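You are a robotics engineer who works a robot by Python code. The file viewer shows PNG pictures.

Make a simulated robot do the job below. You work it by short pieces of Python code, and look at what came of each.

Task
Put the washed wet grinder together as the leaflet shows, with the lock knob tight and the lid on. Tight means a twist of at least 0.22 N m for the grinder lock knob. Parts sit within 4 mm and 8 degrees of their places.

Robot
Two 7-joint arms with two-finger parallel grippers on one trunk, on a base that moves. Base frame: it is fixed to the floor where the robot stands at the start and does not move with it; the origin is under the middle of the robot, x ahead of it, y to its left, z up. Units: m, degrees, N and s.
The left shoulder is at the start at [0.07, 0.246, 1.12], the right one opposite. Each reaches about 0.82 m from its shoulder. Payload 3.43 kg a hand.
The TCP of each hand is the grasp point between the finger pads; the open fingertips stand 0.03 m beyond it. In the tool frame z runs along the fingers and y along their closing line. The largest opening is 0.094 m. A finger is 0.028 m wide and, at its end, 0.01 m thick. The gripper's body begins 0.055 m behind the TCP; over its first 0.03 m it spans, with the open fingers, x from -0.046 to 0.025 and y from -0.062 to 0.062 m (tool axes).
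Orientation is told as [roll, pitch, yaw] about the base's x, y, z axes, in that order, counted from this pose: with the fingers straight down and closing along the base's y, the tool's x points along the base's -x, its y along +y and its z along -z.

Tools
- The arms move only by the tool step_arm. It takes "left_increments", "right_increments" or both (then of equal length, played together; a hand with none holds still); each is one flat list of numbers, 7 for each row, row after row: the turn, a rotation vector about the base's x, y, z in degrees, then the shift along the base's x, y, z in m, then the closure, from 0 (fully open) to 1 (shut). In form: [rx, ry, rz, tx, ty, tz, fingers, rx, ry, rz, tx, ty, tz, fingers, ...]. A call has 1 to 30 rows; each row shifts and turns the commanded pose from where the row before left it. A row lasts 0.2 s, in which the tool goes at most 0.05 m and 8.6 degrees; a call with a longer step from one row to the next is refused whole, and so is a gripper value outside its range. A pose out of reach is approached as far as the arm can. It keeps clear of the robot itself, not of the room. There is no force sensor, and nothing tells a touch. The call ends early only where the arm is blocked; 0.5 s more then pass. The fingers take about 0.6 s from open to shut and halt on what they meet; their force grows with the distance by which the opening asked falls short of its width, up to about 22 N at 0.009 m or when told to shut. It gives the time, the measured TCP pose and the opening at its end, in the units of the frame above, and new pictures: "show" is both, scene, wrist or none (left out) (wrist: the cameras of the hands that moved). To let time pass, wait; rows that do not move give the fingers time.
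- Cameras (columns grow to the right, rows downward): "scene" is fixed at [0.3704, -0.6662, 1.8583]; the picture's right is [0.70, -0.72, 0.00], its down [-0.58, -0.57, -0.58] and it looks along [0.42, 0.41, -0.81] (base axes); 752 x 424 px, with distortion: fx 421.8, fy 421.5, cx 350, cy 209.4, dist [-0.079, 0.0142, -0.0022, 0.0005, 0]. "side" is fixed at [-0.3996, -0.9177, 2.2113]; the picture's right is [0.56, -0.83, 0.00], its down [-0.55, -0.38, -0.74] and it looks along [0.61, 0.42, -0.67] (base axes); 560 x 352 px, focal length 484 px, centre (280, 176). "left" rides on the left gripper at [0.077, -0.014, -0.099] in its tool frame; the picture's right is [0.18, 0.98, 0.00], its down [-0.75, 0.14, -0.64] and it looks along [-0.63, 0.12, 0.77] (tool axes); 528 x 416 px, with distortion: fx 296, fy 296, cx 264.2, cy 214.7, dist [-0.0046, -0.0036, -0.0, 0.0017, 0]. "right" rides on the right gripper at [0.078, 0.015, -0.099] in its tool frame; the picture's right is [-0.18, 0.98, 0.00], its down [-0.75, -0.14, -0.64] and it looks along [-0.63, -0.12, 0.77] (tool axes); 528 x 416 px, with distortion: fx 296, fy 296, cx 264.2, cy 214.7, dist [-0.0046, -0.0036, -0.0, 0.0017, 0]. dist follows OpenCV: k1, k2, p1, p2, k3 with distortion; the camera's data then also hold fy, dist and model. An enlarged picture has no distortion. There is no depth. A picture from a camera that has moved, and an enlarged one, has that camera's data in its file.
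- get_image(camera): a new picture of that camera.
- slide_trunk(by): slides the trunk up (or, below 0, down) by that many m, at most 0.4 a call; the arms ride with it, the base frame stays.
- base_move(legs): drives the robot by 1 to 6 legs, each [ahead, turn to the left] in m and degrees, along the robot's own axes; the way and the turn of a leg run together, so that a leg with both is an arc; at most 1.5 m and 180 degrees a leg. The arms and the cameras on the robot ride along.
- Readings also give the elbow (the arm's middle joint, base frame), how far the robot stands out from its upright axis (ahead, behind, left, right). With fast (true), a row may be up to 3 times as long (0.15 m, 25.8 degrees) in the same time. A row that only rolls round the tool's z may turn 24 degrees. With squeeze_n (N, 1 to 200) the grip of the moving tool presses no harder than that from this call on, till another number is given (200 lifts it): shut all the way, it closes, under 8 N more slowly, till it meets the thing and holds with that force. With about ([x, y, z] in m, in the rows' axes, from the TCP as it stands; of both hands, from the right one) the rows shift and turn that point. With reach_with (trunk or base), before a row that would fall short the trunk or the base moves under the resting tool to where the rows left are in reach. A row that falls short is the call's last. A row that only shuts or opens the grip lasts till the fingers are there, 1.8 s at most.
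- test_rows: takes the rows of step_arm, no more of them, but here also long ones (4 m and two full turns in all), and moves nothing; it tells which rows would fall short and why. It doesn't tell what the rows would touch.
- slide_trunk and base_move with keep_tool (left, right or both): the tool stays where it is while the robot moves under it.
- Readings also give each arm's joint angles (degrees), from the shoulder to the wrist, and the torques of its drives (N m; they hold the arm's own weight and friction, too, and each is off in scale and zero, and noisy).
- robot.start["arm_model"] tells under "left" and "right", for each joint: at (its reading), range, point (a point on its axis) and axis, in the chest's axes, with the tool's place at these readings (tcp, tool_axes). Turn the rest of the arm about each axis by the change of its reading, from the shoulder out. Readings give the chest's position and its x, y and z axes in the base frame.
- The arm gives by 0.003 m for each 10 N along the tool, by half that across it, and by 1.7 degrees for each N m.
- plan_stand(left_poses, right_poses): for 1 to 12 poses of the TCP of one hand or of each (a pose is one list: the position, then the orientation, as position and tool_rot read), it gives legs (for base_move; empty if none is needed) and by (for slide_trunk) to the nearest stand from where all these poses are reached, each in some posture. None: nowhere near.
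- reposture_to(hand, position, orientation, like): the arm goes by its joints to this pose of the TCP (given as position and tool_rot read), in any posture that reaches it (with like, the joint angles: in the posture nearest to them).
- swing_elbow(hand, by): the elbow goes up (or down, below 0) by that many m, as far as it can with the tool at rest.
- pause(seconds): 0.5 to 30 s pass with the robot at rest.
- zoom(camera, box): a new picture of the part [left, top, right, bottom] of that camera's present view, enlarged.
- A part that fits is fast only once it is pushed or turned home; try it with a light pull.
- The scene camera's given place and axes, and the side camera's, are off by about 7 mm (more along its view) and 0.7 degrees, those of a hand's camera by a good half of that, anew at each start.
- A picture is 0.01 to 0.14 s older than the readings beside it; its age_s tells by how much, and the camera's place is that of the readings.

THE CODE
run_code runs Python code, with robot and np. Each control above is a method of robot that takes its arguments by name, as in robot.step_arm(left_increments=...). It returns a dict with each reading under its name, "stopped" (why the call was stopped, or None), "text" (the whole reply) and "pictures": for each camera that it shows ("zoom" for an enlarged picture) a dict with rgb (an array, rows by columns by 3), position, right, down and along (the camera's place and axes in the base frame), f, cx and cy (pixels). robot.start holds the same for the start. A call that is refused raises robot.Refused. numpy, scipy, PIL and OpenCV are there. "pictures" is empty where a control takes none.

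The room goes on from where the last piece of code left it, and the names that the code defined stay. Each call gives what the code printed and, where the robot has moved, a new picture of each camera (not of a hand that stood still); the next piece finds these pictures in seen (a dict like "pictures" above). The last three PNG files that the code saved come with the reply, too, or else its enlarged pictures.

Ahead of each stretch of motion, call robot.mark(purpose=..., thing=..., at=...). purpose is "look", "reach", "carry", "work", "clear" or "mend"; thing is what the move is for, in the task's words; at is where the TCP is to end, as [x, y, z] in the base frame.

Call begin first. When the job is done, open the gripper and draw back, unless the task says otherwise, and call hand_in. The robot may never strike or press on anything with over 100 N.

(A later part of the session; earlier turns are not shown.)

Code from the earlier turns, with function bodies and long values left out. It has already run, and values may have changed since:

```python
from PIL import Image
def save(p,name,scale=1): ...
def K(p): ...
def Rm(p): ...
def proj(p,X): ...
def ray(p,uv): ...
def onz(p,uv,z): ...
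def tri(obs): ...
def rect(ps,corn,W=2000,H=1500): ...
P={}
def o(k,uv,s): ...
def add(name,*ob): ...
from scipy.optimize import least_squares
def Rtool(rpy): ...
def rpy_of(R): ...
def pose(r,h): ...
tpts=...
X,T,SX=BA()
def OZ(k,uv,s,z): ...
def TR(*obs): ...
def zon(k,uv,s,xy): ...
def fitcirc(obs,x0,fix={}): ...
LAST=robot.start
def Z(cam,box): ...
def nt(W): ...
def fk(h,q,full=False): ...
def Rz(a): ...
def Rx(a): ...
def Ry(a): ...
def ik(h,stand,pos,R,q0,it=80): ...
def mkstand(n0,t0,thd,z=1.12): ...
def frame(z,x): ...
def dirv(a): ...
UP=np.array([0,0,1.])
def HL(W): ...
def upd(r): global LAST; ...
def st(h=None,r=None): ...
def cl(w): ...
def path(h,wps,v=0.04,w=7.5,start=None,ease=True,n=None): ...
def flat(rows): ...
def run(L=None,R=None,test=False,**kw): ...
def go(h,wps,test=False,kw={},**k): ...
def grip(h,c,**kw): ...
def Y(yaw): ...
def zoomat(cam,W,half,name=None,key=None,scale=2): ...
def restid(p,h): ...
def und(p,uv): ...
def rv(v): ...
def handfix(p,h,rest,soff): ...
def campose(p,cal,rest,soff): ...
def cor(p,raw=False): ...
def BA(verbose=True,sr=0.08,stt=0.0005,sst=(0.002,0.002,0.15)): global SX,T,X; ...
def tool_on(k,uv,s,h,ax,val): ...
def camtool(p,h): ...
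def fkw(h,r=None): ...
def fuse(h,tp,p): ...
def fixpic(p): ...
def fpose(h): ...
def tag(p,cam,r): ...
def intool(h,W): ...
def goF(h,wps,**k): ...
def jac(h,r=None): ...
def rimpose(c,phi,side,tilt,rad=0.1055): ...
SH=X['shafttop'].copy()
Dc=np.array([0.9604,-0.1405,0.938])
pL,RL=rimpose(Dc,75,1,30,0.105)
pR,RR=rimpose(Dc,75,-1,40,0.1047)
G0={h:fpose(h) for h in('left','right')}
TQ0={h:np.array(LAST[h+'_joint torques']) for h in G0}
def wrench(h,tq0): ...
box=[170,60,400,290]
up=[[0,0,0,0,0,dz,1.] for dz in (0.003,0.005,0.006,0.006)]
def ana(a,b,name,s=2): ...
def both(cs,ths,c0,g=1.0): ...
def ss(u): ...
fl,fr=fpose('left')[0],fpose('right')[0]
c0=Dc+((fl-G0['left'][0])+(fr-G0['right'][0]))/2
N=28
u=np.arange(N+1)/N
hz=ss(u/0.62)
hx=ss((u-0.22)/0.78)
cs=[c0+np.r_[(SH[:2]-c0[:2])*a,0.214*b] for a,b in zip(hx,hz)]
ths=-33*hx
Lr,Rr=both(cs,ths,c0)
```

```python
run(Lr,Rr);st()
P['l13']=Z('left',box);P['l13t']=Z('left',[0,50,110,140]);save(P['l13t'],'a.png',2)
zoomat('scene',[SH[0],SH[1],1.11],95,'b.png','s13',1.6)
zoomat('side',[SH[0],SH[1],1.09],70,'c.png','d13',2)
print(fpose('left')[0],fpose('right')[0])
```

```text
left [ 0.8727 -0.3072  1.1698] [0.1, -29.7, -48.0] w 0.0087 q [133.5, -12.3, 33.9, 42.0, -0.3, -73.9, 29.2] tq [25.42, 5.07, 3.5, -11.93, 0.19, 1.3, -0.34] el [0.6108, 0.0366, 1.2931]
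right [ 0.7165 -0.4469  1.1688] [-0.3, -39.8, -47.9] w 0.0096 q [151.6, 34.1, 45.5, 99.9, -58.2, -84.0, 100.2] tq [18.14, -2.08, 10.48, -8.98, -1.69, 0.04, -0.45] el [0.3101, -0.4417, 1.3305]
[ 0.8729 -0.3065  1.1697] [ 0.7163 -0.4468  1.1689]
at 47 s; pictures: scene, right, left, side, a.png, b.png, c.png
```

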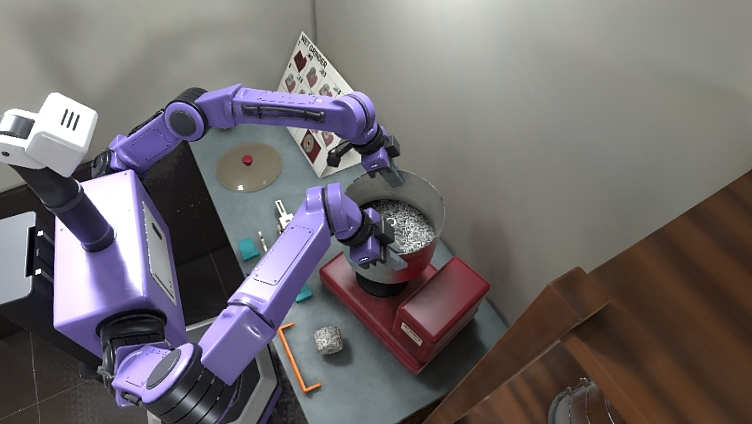

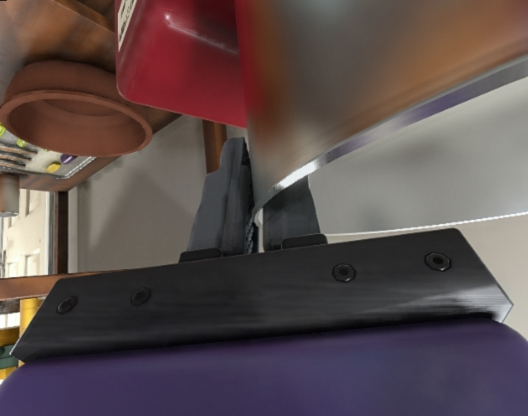

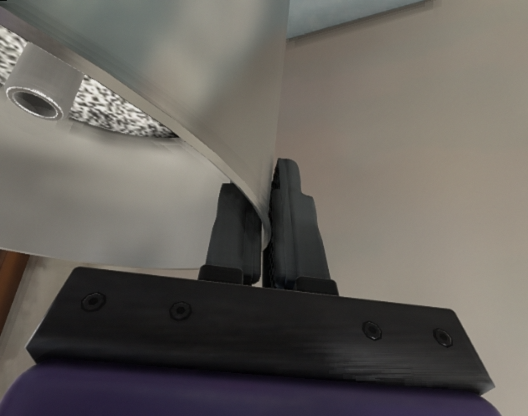

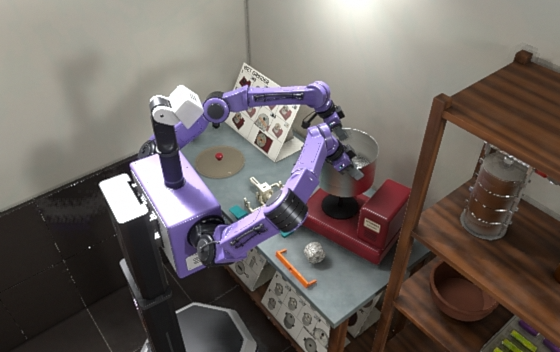

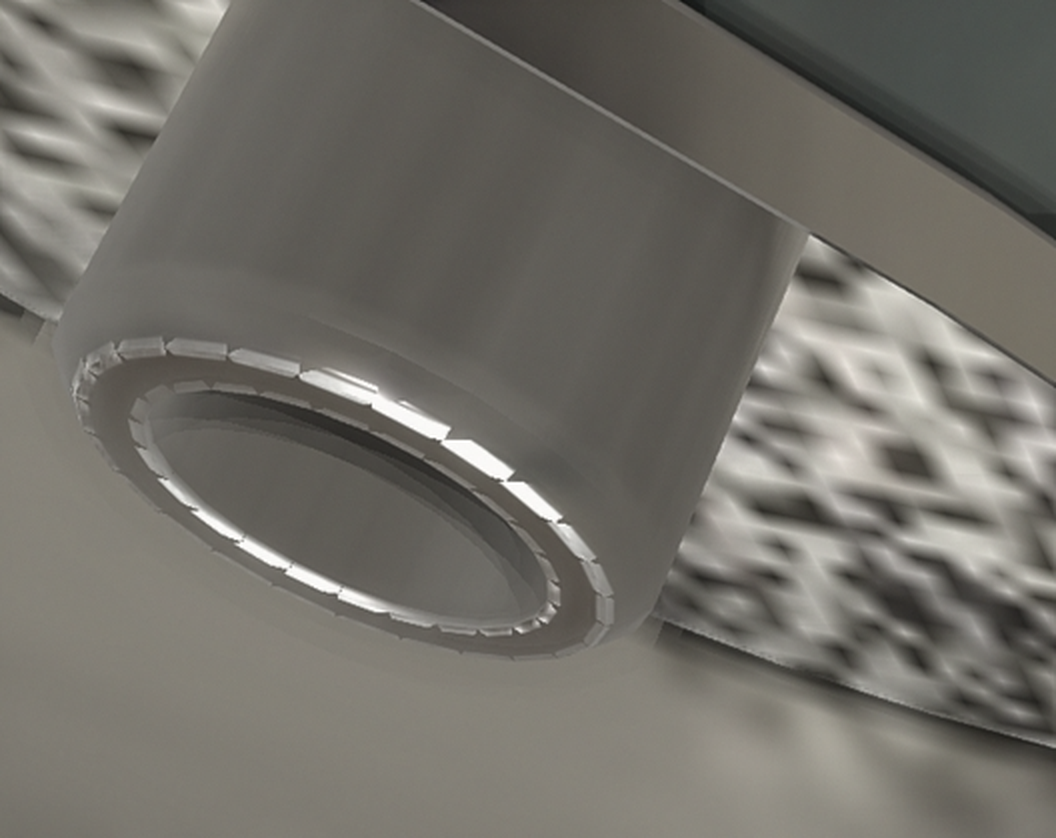

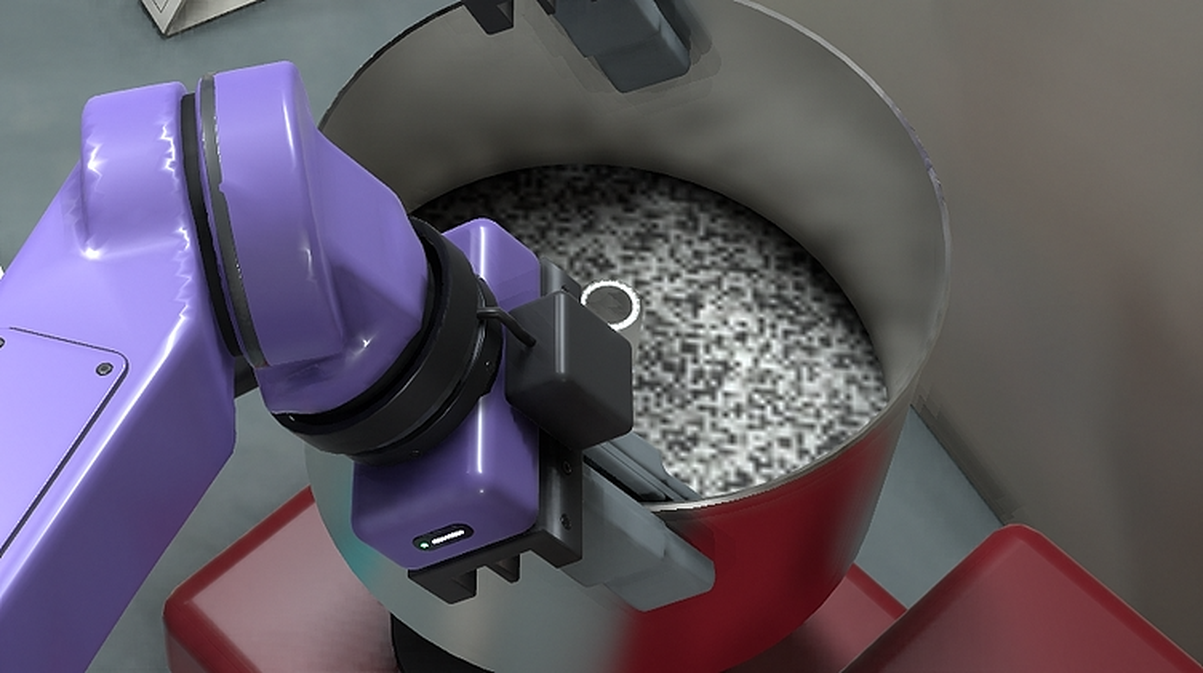

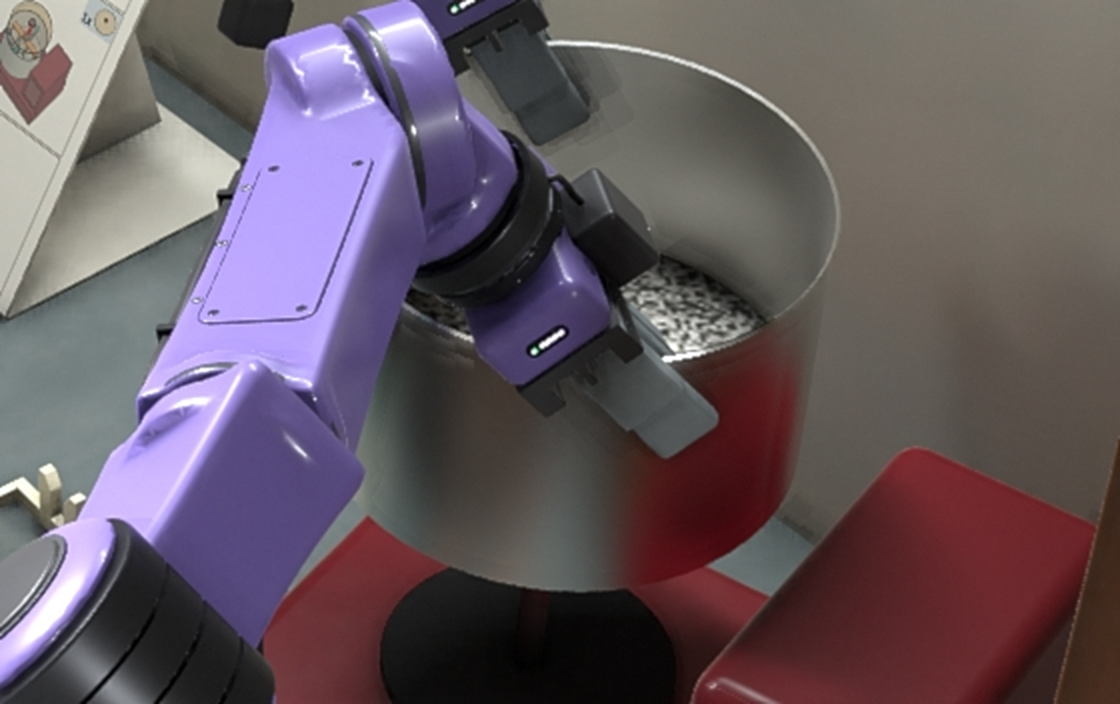

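```python
tpts['RLED'][3].extend([o('s13',(425,544),1.6),o('d13',(534,351),2),o('s11',(662,458),1.6)]);tpts['LLED'][3].extend([o('d13',(455,9),2),o('s11',(413,55),1.6)])
add('tube13',o('s13',(610,306),1.6),o('l13t',(345,507),2))
BA(sr=0.06,stt=0.0005,sst=(0.001,0.001,0.1))
print(X['tube13'],X['shafttop'],X['tubetop'])
def circres(obs,c,n,r):
    out=[]
    for k,uvs,s in obs:
        q=cor(P[k]);v=ray(q,(np.array(uvs,float)+.5)/s-.5);O=q['position']
        W=O+v*(((c-O)@n)/(v@n))[:,None];out+=list(np.linalg.norm(W-c,axis=1)-r)
    return out
def circ0(obs,c):
    s=least_squares(lambda x:circres(obs,c+[0,0,x[0]],UP,x[1]),[0,.1]);return s.x,np.abs(s.fun).max()
tt=X['tubetop']
rim0=[('s_drum',[(322,245),(580,47),(844,258),(580,447),(780,112),(760,391)],1.6),('d_drum',[(230,243),(510,72),(801,262),(530,431),(720,131),(700,392)],2)]
flo0=[('s_drum',[(575,214),(400,268),(760,280),(355,325),(803,345)],1.6),('d_drum',[(500,289),(330,325),(700,350)],2)]
bot0=[('s_drum',[(560,630),(400,567),(780,530),(337,460)],1.6),('d_drum',[(500,693),(300,635),(250,585),(400,682)],2)]
M={k:circ0(ob,tt)[0] for k,ob in dict(rim=rim0,flo=flo0,bot=bot0).items()};print(M,[circ0(ob,tt)[1] for ob in(rim0,flo0,bot0)])
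ob={'rim':[('s13',[(948,240),(880,88),(800,28),(690,506),(400,38),(340,100),(850,443)],1.6),('d13',[(837,210),(600,45),(740,91),(690,356),(790,310),(440,330)],2)],
'flo':[('s13',[(600,165),(450,193),(750,205),(850,295),(886,390)],1.6),('d13',[(720,283),(760,315)],2)],
'bot':[('s13',[(385,628),(340,565),(790,622),(840,568)],1.6),('d13',[(570,591),(440,563),(700,562),(380,525),(770,515)],2)]}
def f(x):
    n=np.array([x[3],x[4],1]);n/=np.linalg.norm(n);r=list((x[:3]-X['tube13'])*3)
    for k in ob: r+=circres(ob[k],x[:3]+n*M[k][0],n,M[k][1])
    return np.array(r)*1000
s=least_squares(f,np.r_[X['tube13'],0,0],x_scale=.001,loss='soft_l1');print(s.x,s.fun.round(1))
n=np.r_[s.x[3:],1];print('bottom centre',s.x[:3]-0.0855*n,'shaft',X['shafttop'],np.degrees(s.x[3:]))
```

```text
res w2a side 0 [-1.0361  0.7341]
cost 60.7 480
scene [-0.59 -0.15  0.45] [ -1.4  -6.3 -19.5] sd [0.06 0.06 0.07] [1.3 1.3 1.2]
side [-0.16  0.06 -0.41] [-1.4 -2.1  5.8] sd [0.06 0.07 0.07] [2.4 2.1 2. ]
left [-0.29  0.11 -0.09] [ 0.2 -3.9 -2.9] sd [0.07 0.09 0.07] [0.5 0.5 0.7]
right [ 0.05 -0.4  -0.12] [0.1 4.6 2.6] sd [0.11 0.1  0.08] [0.5 0.6 0.7]
left [0.5482 0.2412 1.2326] [ 0.01  0.01 -0.02] [-0.1  0.1  0. ]
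right [ 0.6376 -0.223   1.1669] [ 0.01  0.   -0.  ] [-0.   0.1 -0.1]
right [ 0.6084 -0.02    0.902 ] [-0.    0.    0.02] [ 0.1  0.  -0.1]
right [ 0.3621 -0.2216  1.1665] [ 0.01  0.01 -0.01] [ 0.1 -0.3  0. ]
left [0.8238 0.2404 1.2341] [-0.02 -0.01  0.01] [-0.  -0.1  0.1]
left [ 0.8079 -0.2795  1.2317] [-0.   -0.    0.01] [ 0.  -0.   0.1]
left [ 0.9562 -0.1407  0.957 ] [ 0. -0.  0.] [0.1 0.  0. ]
left [ 0.8729 -0.3065  1.1697] [0.01 0.   0.  ] [-0.  -0.3 -0.2]
left [ 0.9911 -0.0391  0.9543] [-0.  0. -0.] [0.1 0.1 0.1]
right [ 0.7163 -0.4468  1.1689] [-0.01 -0.   -0.01] [-0.1  0.4 -0. ]
right [ 0.9339 -0.2414  0.9553] [ 0. -0. -0.] [-0.1  0.  -0.1]
{0: array([ 0.    , -0.0007,  0.0001]), 1: array([ 0.0004, -0.0002,  0.0006]), 2: array([0.0005, 0.0001, 0.0007])}
[ 0.7937 -0.3769  1.1324] [ 0.7944 -0.3741  1.0274] [ 0.9594 -0.1418  0.9031]
{'rim': array([0.0493, 0.107 ]), 'flo': array([-0.0604,  0.1069]), 'bot': array([-0.0846,  0.1058])} [np.float64(0.002355298861058938), np.float64(0.0019305436823361666), np.float64(0.0021151258540959977)]
[ 0.7935 -0.3765  1.1322 -0.006  -0.0126] [-0.6  1.1 -0.4 -0.3  1.  -0.   0.2 -0.6 -1.1 -0.6 -0.9 -0.4 -2.7  0.6
 -0.2  3.2 -1.1 -2.3  1.2  1.3 -0.1 -0.4 -0.4  5.1  1.8 -3.  -1.9 -2.1
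 -1.3 -4.4 -1.6 -1.1]
bottom centre [ 0.794  -0.3754  1.0467] shaft [ 0.7944 -0.3741  1.0274] [-0.346  -0.7199]
at 47 s; pictures: none, as the robot has not moved
```

```python
TQ1={h:np.array(LAST[h+'_joint torques']) for h in G0}
def drows(dzs,dxy=(0,0),dzx=0,k=2,g=1.):
    return [[0,0,0,dxy[0]/k*(i<k),dxy[1]/k*(i<k),dz+dzx/k*(i<k),g] for i,dz in enumerate(dzs)]
dz=[-.003,-.007,-.008,-.008,-.008,-.008,-.008,-.007,-.006,-.005,-.003]
run(drows(dz,(.0006,.0028),-0.001),drows(dz,(.0006,.0028),0.001));st()
for h in G0: print(h,fpose(h)[0],wrench(h,TQ1[h]),wrench(h,TQ0[h]))
P['l14']=Z('left',box);ana('l13','l14','a.png')
zoomat('side',[SH[0],SH[1],1.02],70,'c.png','d14',2)
```

```text
left [ 0.8737 -0.3043  1.0979] [-0.2, -29.8, -48.3] w 0.0089 q [133.4, -10.0, 32.6, 55.7, -7.3, -58.5, 26.9] tq [24.7, 5.44, 2.49, -12.21, -0.5, 1.01, -0.22] el [0.6196, 0.0434, 1.2999]
right [ 0.7156 -0.4426  1.0974] [-0.3, -39.8, -48.3] w 0.0096 q [146.7, 35.2, 43.1, 106.7, -68.4, -78.4, 107.6] tq [19.32, -1.54, 10.46, -7.34, -1.72, -0.31, -0.36] el [0.3224, -0.4542, 1.315]
left [ 0.8734 -0.3041  1.0974] (array([ 2.8123, -0.4243, -1.3024]), np.float64(-0.613723106794372)) (array([ 5.8624,  5.3341, 13.6342]), np.float64(14.858833419421424))
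right [ 0.7153 -0.4429  1.0982] (array([-8.9907,  1.945 ,  2.4616]), np.float64(0.40908478618437666)) (array([14.7492,  2.6329,  2.7873]), np.float64(6.158195852267344))
at 50 s; pictures: scene, right, left, side, a.png, c.png
```

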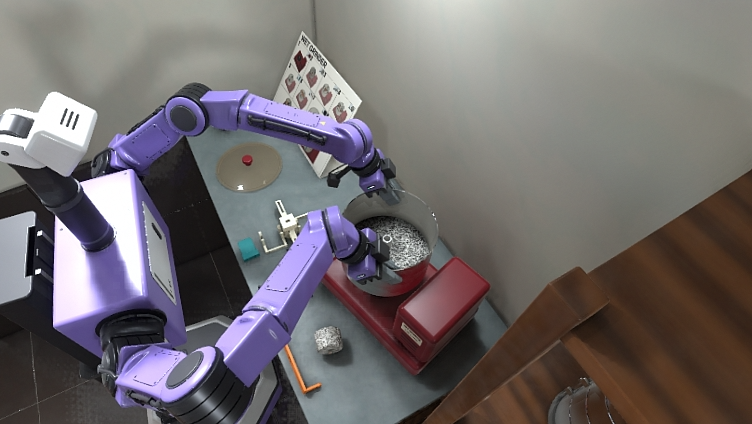

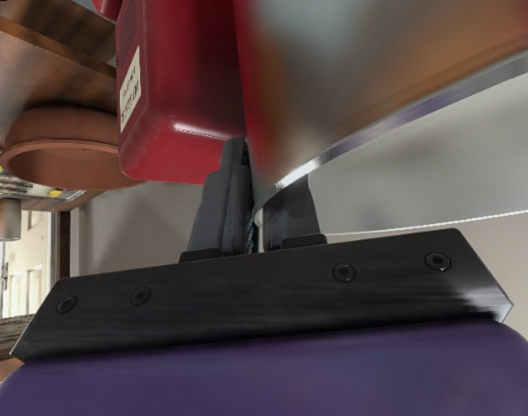

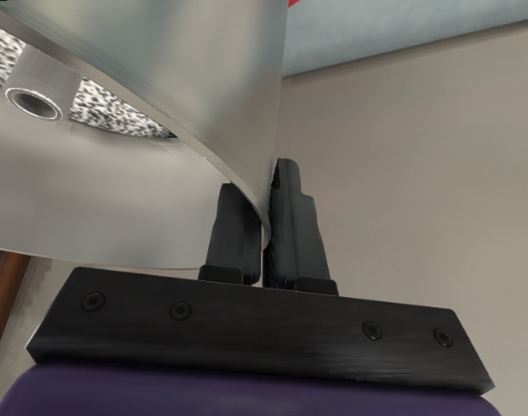

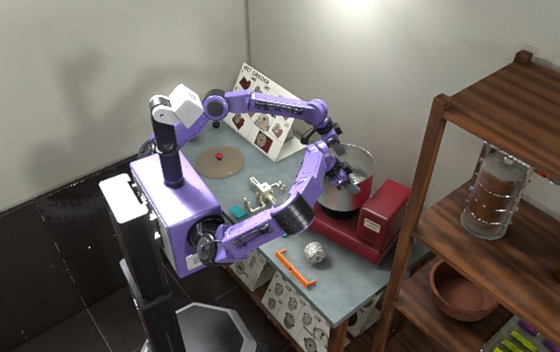

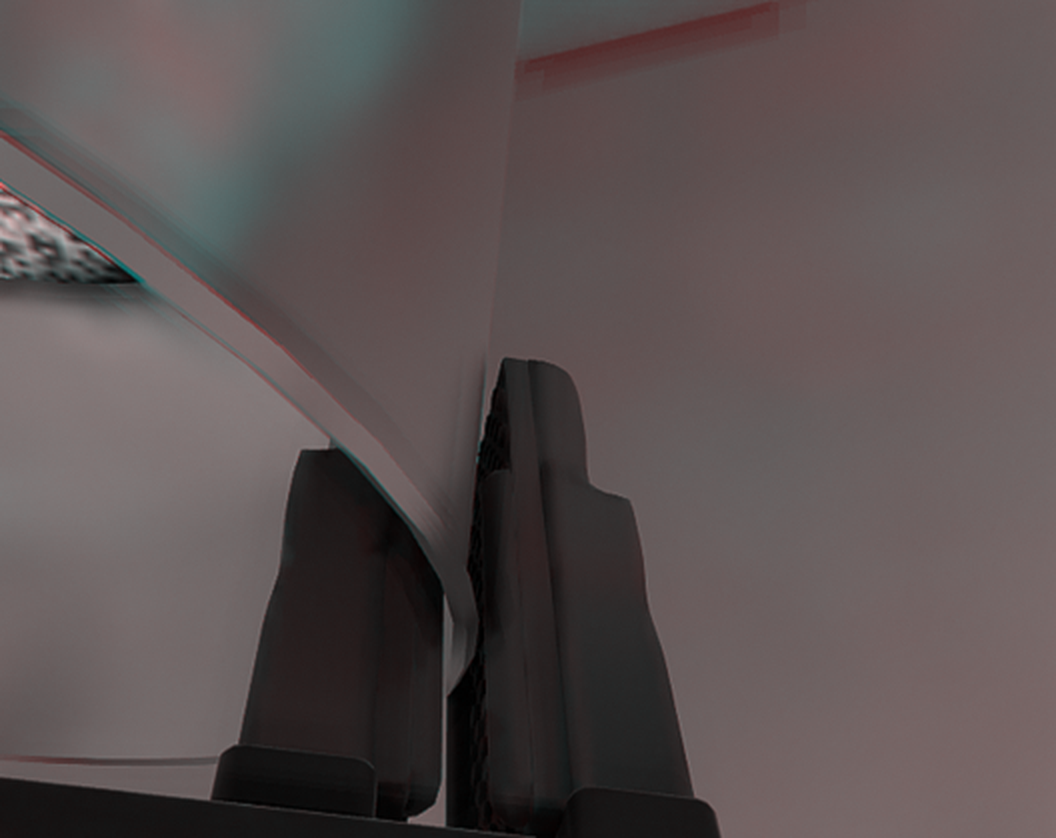

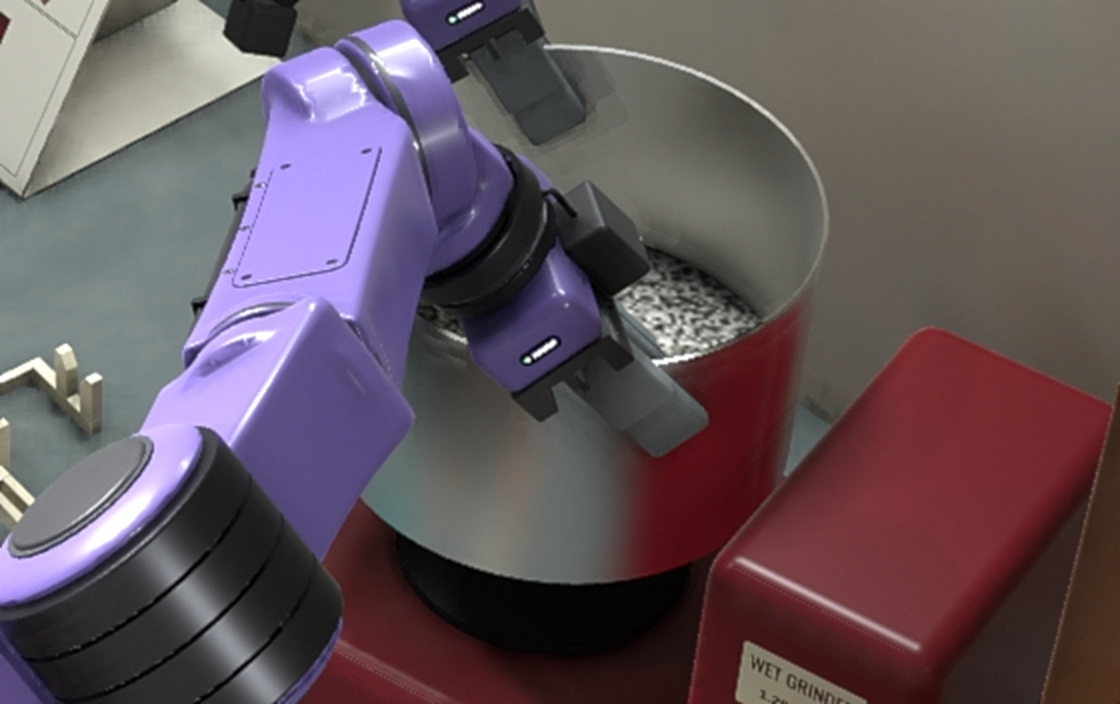

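```python
dz=[-.005,-.010,-.012,-.012,-.012,-.010,-.008,-.005,-.004,-.002]
run(drows(dz),drows(dz));st()
for h in G0: print(h,fpose(h)[0],wrench(h,TQ1[h]))
P['l15']=Z('left',box);ana('l14','l15','a.png')
zoomat('scene',[SH[0],SH[1],0.99],70,'b.png','s15',1.6)
P['l15t']=Z('left',[0,50,110,150]);save(P['l15t'],'c.png',2)
```

```text
left [ 0.874  -0.3033  1.0222] [-0.1, -29.8, -48.1] w 0.0088 q [129.4, -11.4, 29.0, 61.7, -11.1, -46.3, 25.2] tq [20.63, 3.68, 1.83, -8.93, -0.32, 0.18, -0.17] el [0.6286, 0.0359, 1.2794]
right [ 0.7148 -0.4423  1.0224] [-0.3, -39.8, -48.4] w 0.0096 q [140.4, 34.1, 39.0, 110.5, -80.2, -71.2, 115.2] tq [15.91, -2.42, 8.41, -4.08, -0.49, 0.02, -0.36] el [0.3446, -0.4596, 1.2986]
left [ 0.8738 -0.3035  1.0218] (array([ 0.977,  0.867, -8.305]), np.float64(-8.086415126455462))
right [ 0.7158 -0.442   1.0231] (array([-13.2486,   4.7596,  -2.2376]), np.float64(-7.355013544012908))
at 52 s; pictures: scene, right, left, side, a.png, b.png, c.png
```

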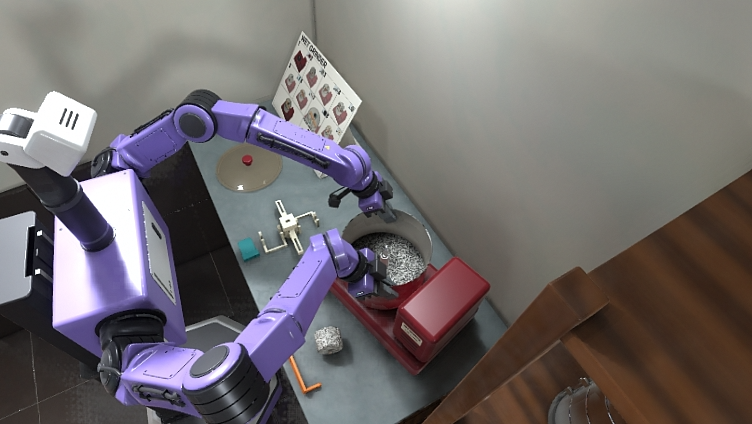

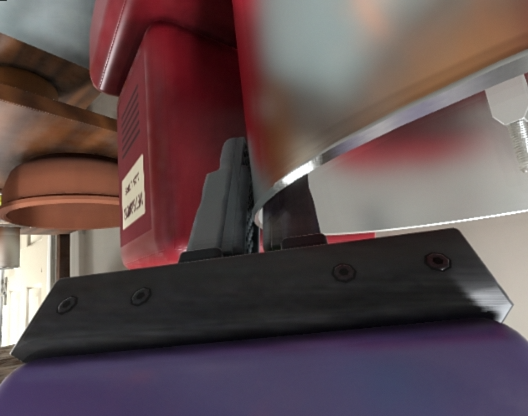

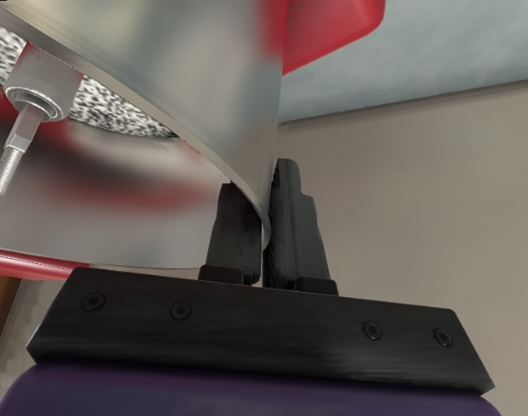

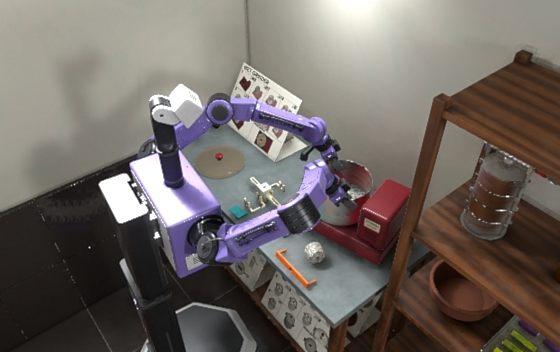

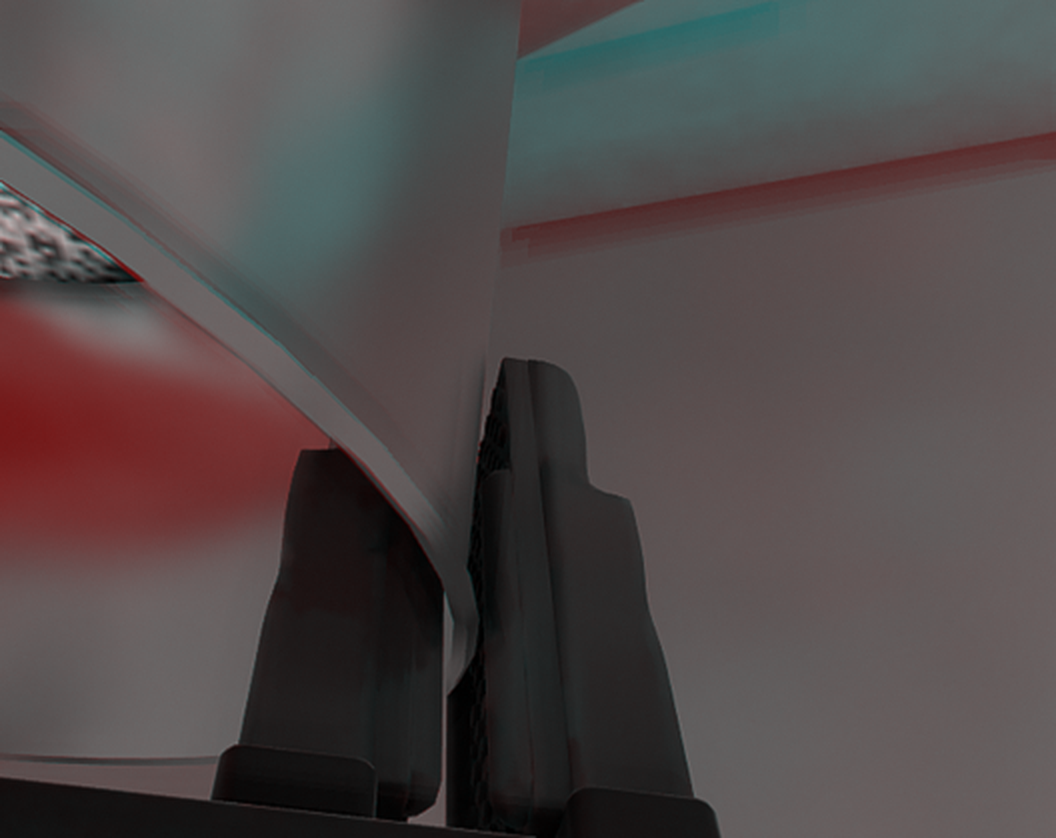

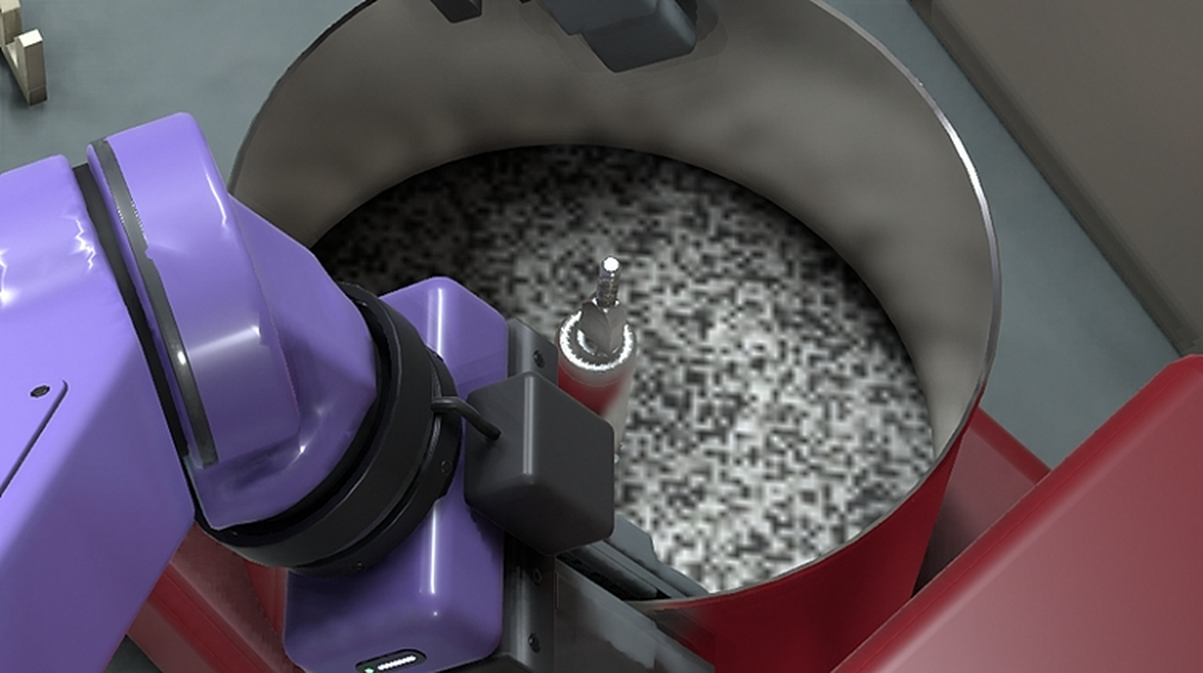

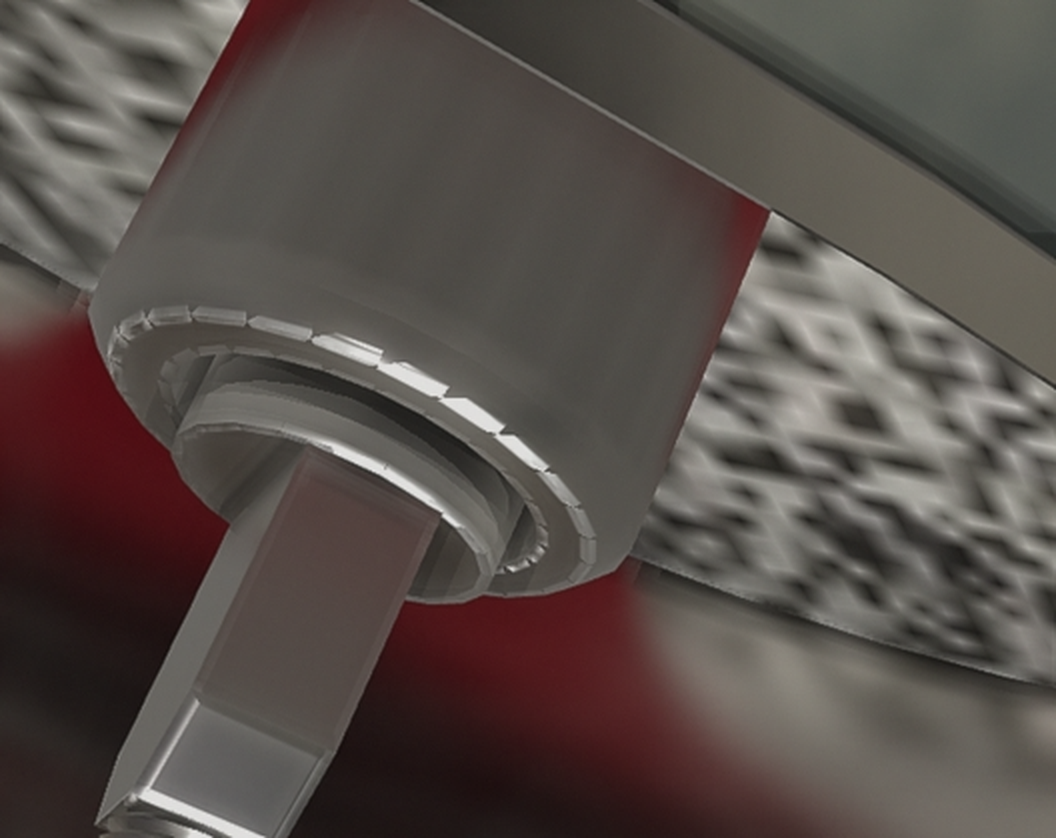

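```python
P['r15t']=Z('right',[440,70,528,190])
robot.mark(purpose='clear',thing='drum',at=[0.70,-0.425,1.085])
run([[0]*6+[cl(0.026)]],[[0]*6+[cl(0.026)]])
hc=(X['hA']+X['hB']+X['hC']+X['hD'])/4;hy=np.degrees(np.arctan2(*((X['armP_n']+X['armP_f']-X['armM_n']-X['armM_f'])[[1,0]])))-90
print(hc,hy)
tl,Rl=pose(LAST,'left');tr,Rr_=pose(LAST,'right')
f=dirv(-48)
wl=[(tl+[0,0,0.065]-0.02*f,None,None),([0.84,-0.15,1.13],None,None),([0.80,0.25,1.10],Y(0),0.0),([0.835,0.41,1.02],Y(7),None)]
wr=[(tr+[0,0,0.065]-0.02*f,None,None),([0.69,-0.25,1.10],Y(-30),cl(0.058)),([hc[0],hc[1]-0.02,1.02],Y(hy),None),([hc[0],hc[1],hc[2]+0.055],None,None)]
Lr=path('left',wl,v=0.045,n=22);Rr=path('right',wr,n=22)
rr=run(Lr,Rr,test=True)
print(np.abs(np.array(Lr)[:,:3]).max(),np.linalg.norm(np.array(Lr)[:,3:6],axis=1).max(),np.linalg.norm(np.array(Rr)[:,:3],axis=1).max())
```

```text
[ 0.7318 -0.0668  0.882 ] -20.719923958804728
22 rows: every row is in reach
4.509870749033695 0.03873957190342158 5.189178900698328
at 53 s; pictures: scene, right, left, side, 208_zoom.png
```

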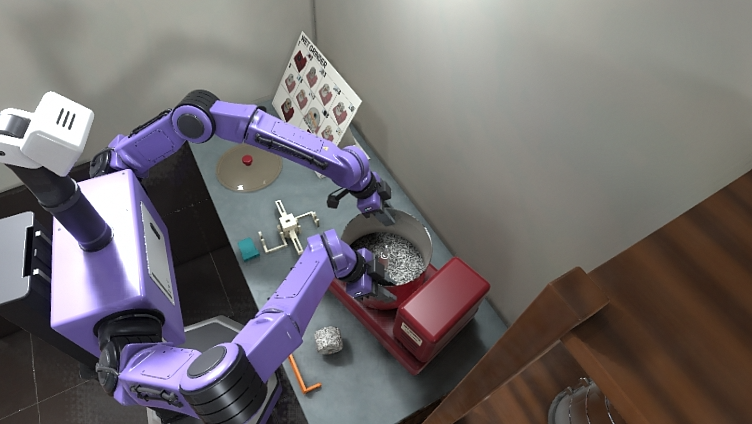

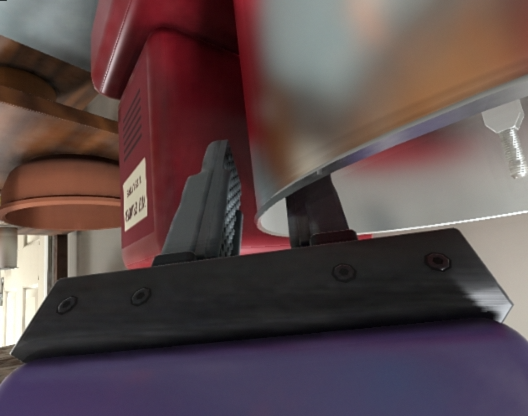

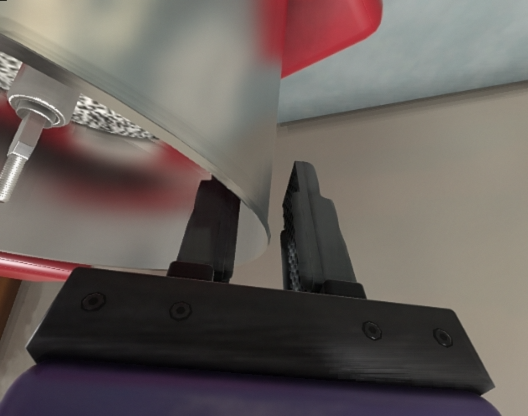

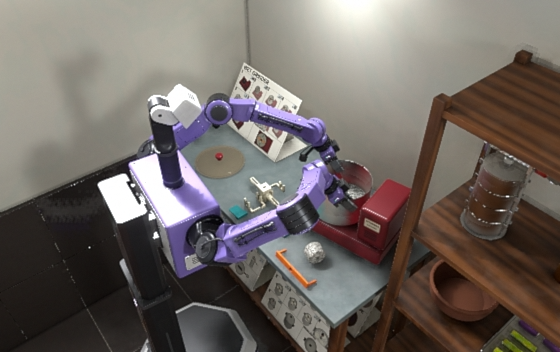

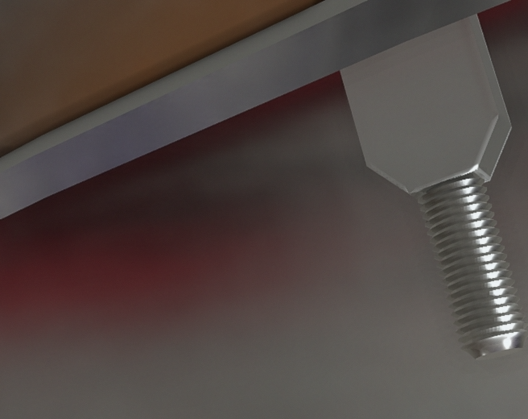

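```python
run(Lr[:5],Rr[:5]) if False else None
robot.mark(purpose='reach',thing='roller holder',at=[float(hc[0]),float(hc[1]),float(hc[2]+0.0095)])
run(Lr,Rr);st()
zoomat('right',hc,150,'a.png','r16')
zoomat('left',[0.86,0.455,.853],90,'b.png','l16')
print(proj(cor(P['s15']),X['shafttop'])*1.6+.8,proj(cor(P['r15t']),X['shafttop']))
```

```text
left [0.8352 0.4125 1.0184] [-0.4, 0.3, 7.0] w 0.0919 q [134.8, 106.0, 69.7, 97.7, -34.6, -152.2, 87.0] tq [5.28, -11.46, 7.68, 1.44, 0.11, 0.1, 0.06] el [0.5341, 0.4704, 1.0732]
right [ 0.732  -0.0674  0.9357] [-0.1, 0.1, -21.2] w 0.0577 q [119.7, -11.1, 59.4, 77.3, -27.7, -78.3, 90.6] tq [14.32, 5.22, 5.69, -4.73, 0.05, 0.13, -0.08] el [0.5024, -0.2832, 1.2422]
[[611.3652 264.3587]] [[497.7546 342.5397]]
at 58 s; pictures: scene, right, left, side, a.png, b.png
```

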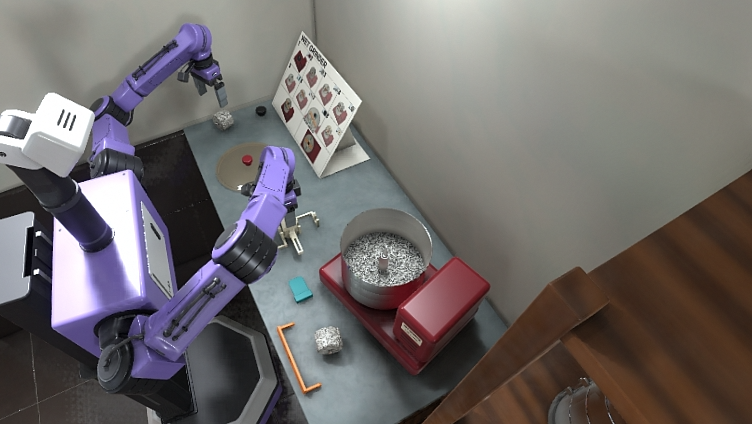

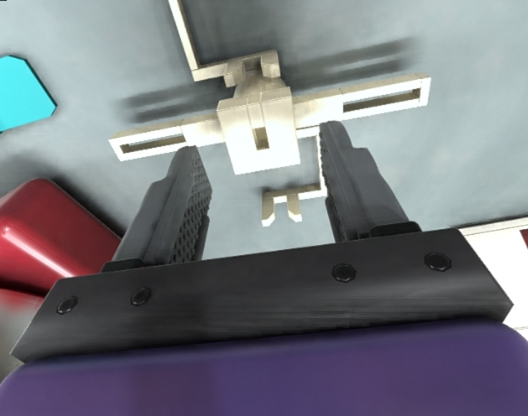

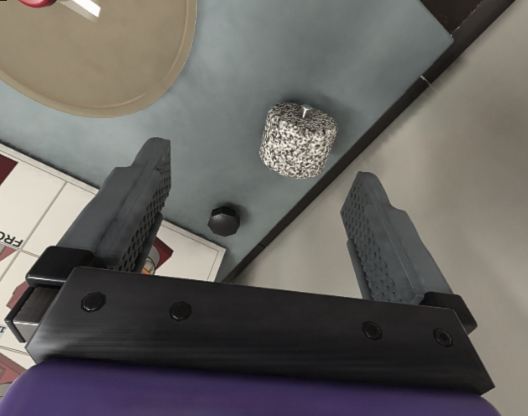

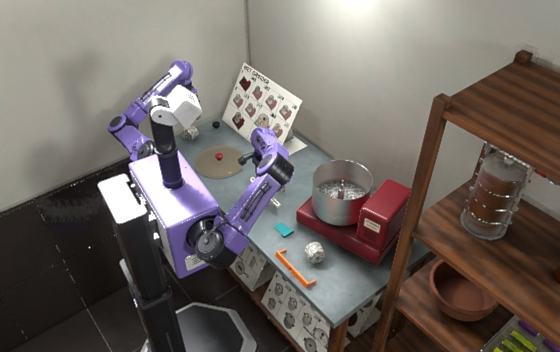

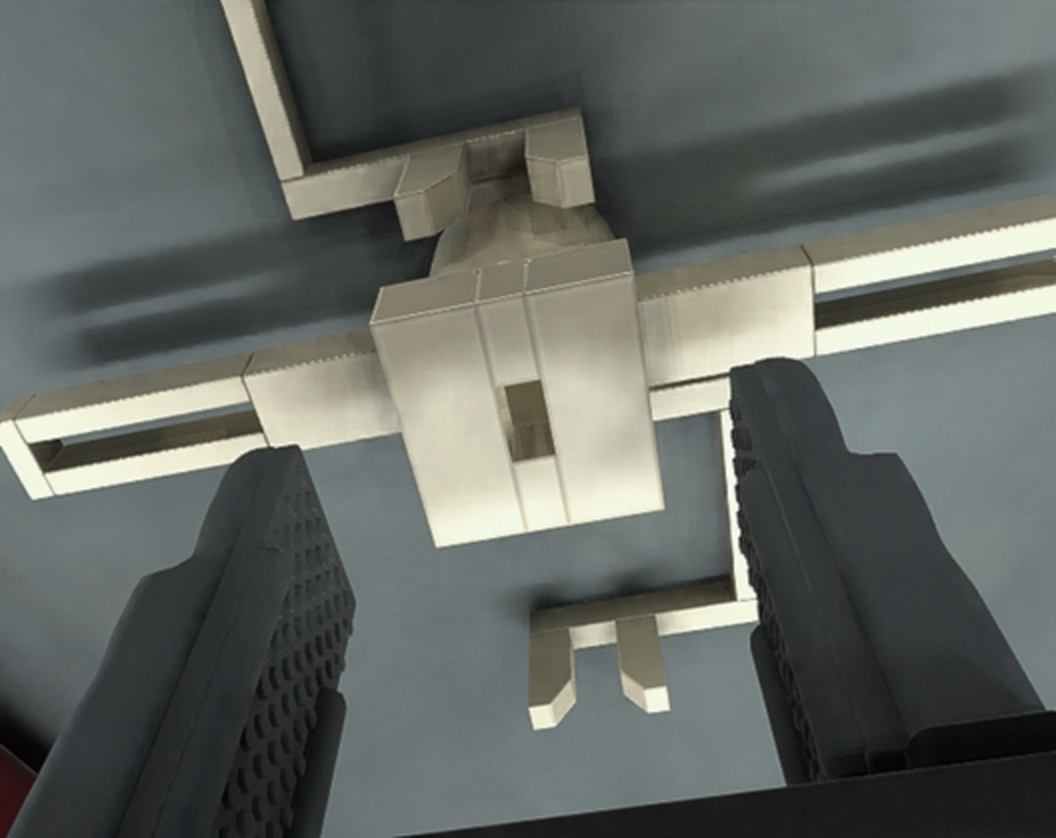

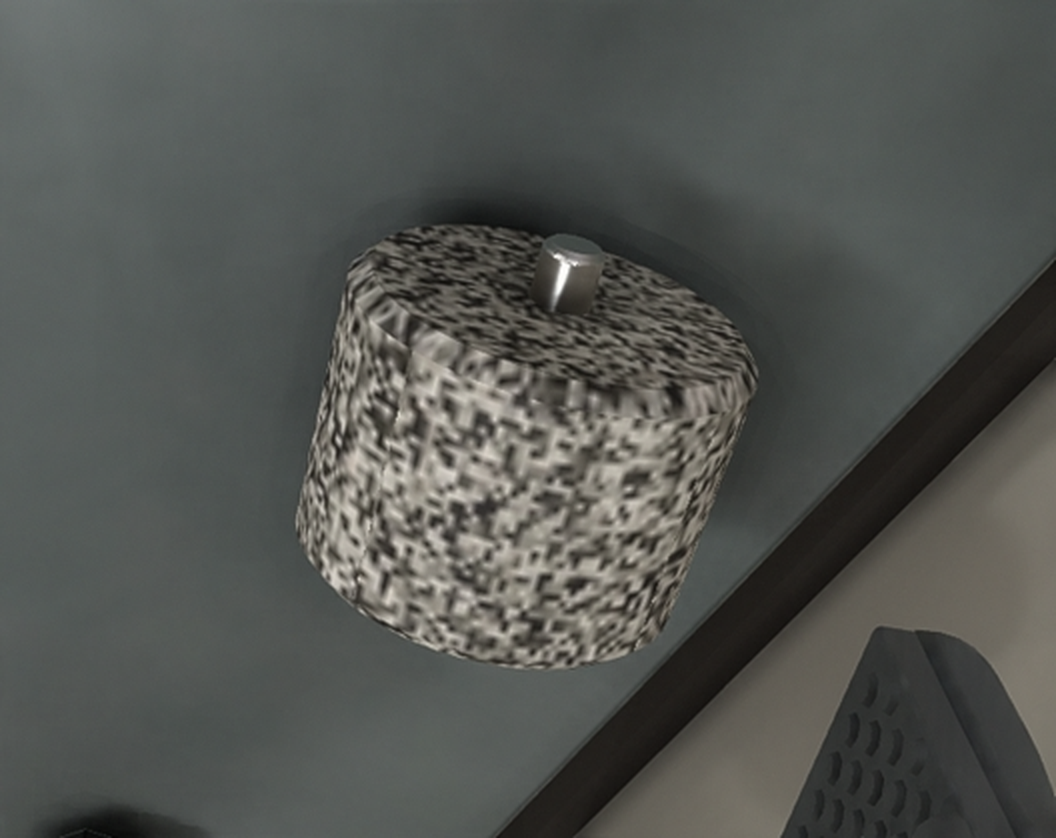

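```python
for n,uv in [('hD',(371,323)),('hA',(633,272)),('hB',(664,508)),('hC',(436,547)),('armM_f',(32,499))]: add(n,o('r16',uv,2))
add('shafttop',o('r15t',(497,352),1))
add('st1pin',o('l16',(574,248),2))
P['l16k']=Z('left',[180,180,270,270]);save(P['l16k'],'a.png',2)
BA(sr=0.06,stt=0.0005,sst=(0.001,0.001,0.1))
hc=(X['hA']+X['hB']+X['hC']+X['hD'])/4;hy=np.degrees(np.arctan2(*((X['armP_n']+X['armP_f']-X['armM_n']-X['armM_f'])[[1,0]])))-90
print(hc,hy,X['shafttop'],X['tabL'],X['st1pin']);print(fpose('right')[0],intool('right',hc))
HM={n:HL(X[n]) for n in ['hA','hB','hC','hD','armP_n','armP_f','armM_n','armM_f','frN','frF']};print(HM)
P['s17']=Z('scene',[315,215,495,378]);save(P['s17'],'b.png',1.6)
```

```text
res w2a side 0 [-1.0541  0.7314]
cost 63.6 512
scene [-0.6  -0.16  0.43] [ -1.6  -5.9 -19.5] sd [0.06 0.06 0.06] [1.2 1.2 1.1]
side [-0.17  0.06 -0.42] [-1.6 -1.7  5.8] sd [0.06 0.07 0.06] [2.2 2.  1.9]
left [-0.29  0.1  -0.1 ] [ 0.  -3.9 -3.3] sd [0.07 0.09 0.07] [0.5 0.5 0.6]
right [ 0.06 -0.37 -0.11] [0.3 4.5 2.4] sd [0.1  0.09 0.08] [0.5 0.5 0.6]
left [0.5482 0.2412 1.2326] [ 0.01  0.   -0.02] [-0.1  0.1  0. ]
right [ 0.6376 -0.223   1.1669] [0. 0. 0.] [-0.1  0.  -0. ]
right [ 0.6084 -0.02    0.902 ] [-0.    0.    0.02] [ 0.2  0.  -0. ]
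right [ 0.732  -0.067   0.9362] [ 0.01  0.   -0.  ] [0.2 0.4 0.1]
right [ 0.3621 -0.2216  1.1665] [ 0.01  0.   -0.01] [ 0.1 -0.3  0. ]
left [0.8238 0.2404 1.2341] [-0.   -0.01  0.  ] [ 0.1 -0.1  0.1]
left [0.8342 0.4128 1.0186] [-0.01  0.01  0.  ] [-0.2 -0.3 -0.1]
left [ 0.8079 -0.2795  1.2317] [-0.01 -0.    0.01] [-0.  -0.   0.2]
right [ 0.7158 -0.442   1.0231] [-0.    0.01 -0.  ] [-0.1 -0.1 -0.3]
left [ 0.9562 -0.1407  0.957 ] [ 0. -0.  0.] [0.1 0.  0.1]
left [ 0.8729 -0.3065  1.1697] [0.01 0.   0.  ] [ 0.  -0.4 -0.1]
left [ 0.9911 -0.0391  0.9543] [-0.  0. -0.] [0.1 0.1 0.2]
right [ 0.7163 -0.4468  1.1689] [-0.01 -0.   -0.01] [-0.1  0.4 -0. ]
right [ 0.9339 -0.2414  0.9553] [-0. -0. -0.] [-0.1  0.1 -0. ]
{0: array([ 0.    , -0.0007, -0.0001]), 1: array([ 0.0005, -0.0001,  0.0003]), 2: array([ 0.0004, -0.0001,  0.0005])}
[ 0.7317 -0.0668  0.8822] -20.730899733057797 [ 0.794  -0.3742  1.028 ] [0.749  0.5592 0.8176] [0.8323 0.4512 0.8518]
[ 0.732  -0.067   0.9362] [ 0.2709  0.195  54.0075]
{'hA': array([-19.8988,  19.8958,  -0.1632]), 'hB': array([19.8561, 20.0358, -0.0085]), 'hC': array([ 20.0119, -20.0299,   0.1292]), 'hD': array([-19.9692, -19.9017,   0.0425]), 'armP_n': array([ -7.9912,  98.7345, -22.296 ]), 'armP_f': array([  7.6953,  98.8531, -22.307 ]), 'armM_n': array([ -7.9858, -99.0738, -22.2721]), 'armM_f': array([  7.69  , -98.7289, -22.2928]), 'frN': array([-88.4881, -41.0267, -54.2804]), 'frF': array([ 87.8793,  41.1824, -54.2831])}
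at 58 s; pictures: a.png, b.png
```

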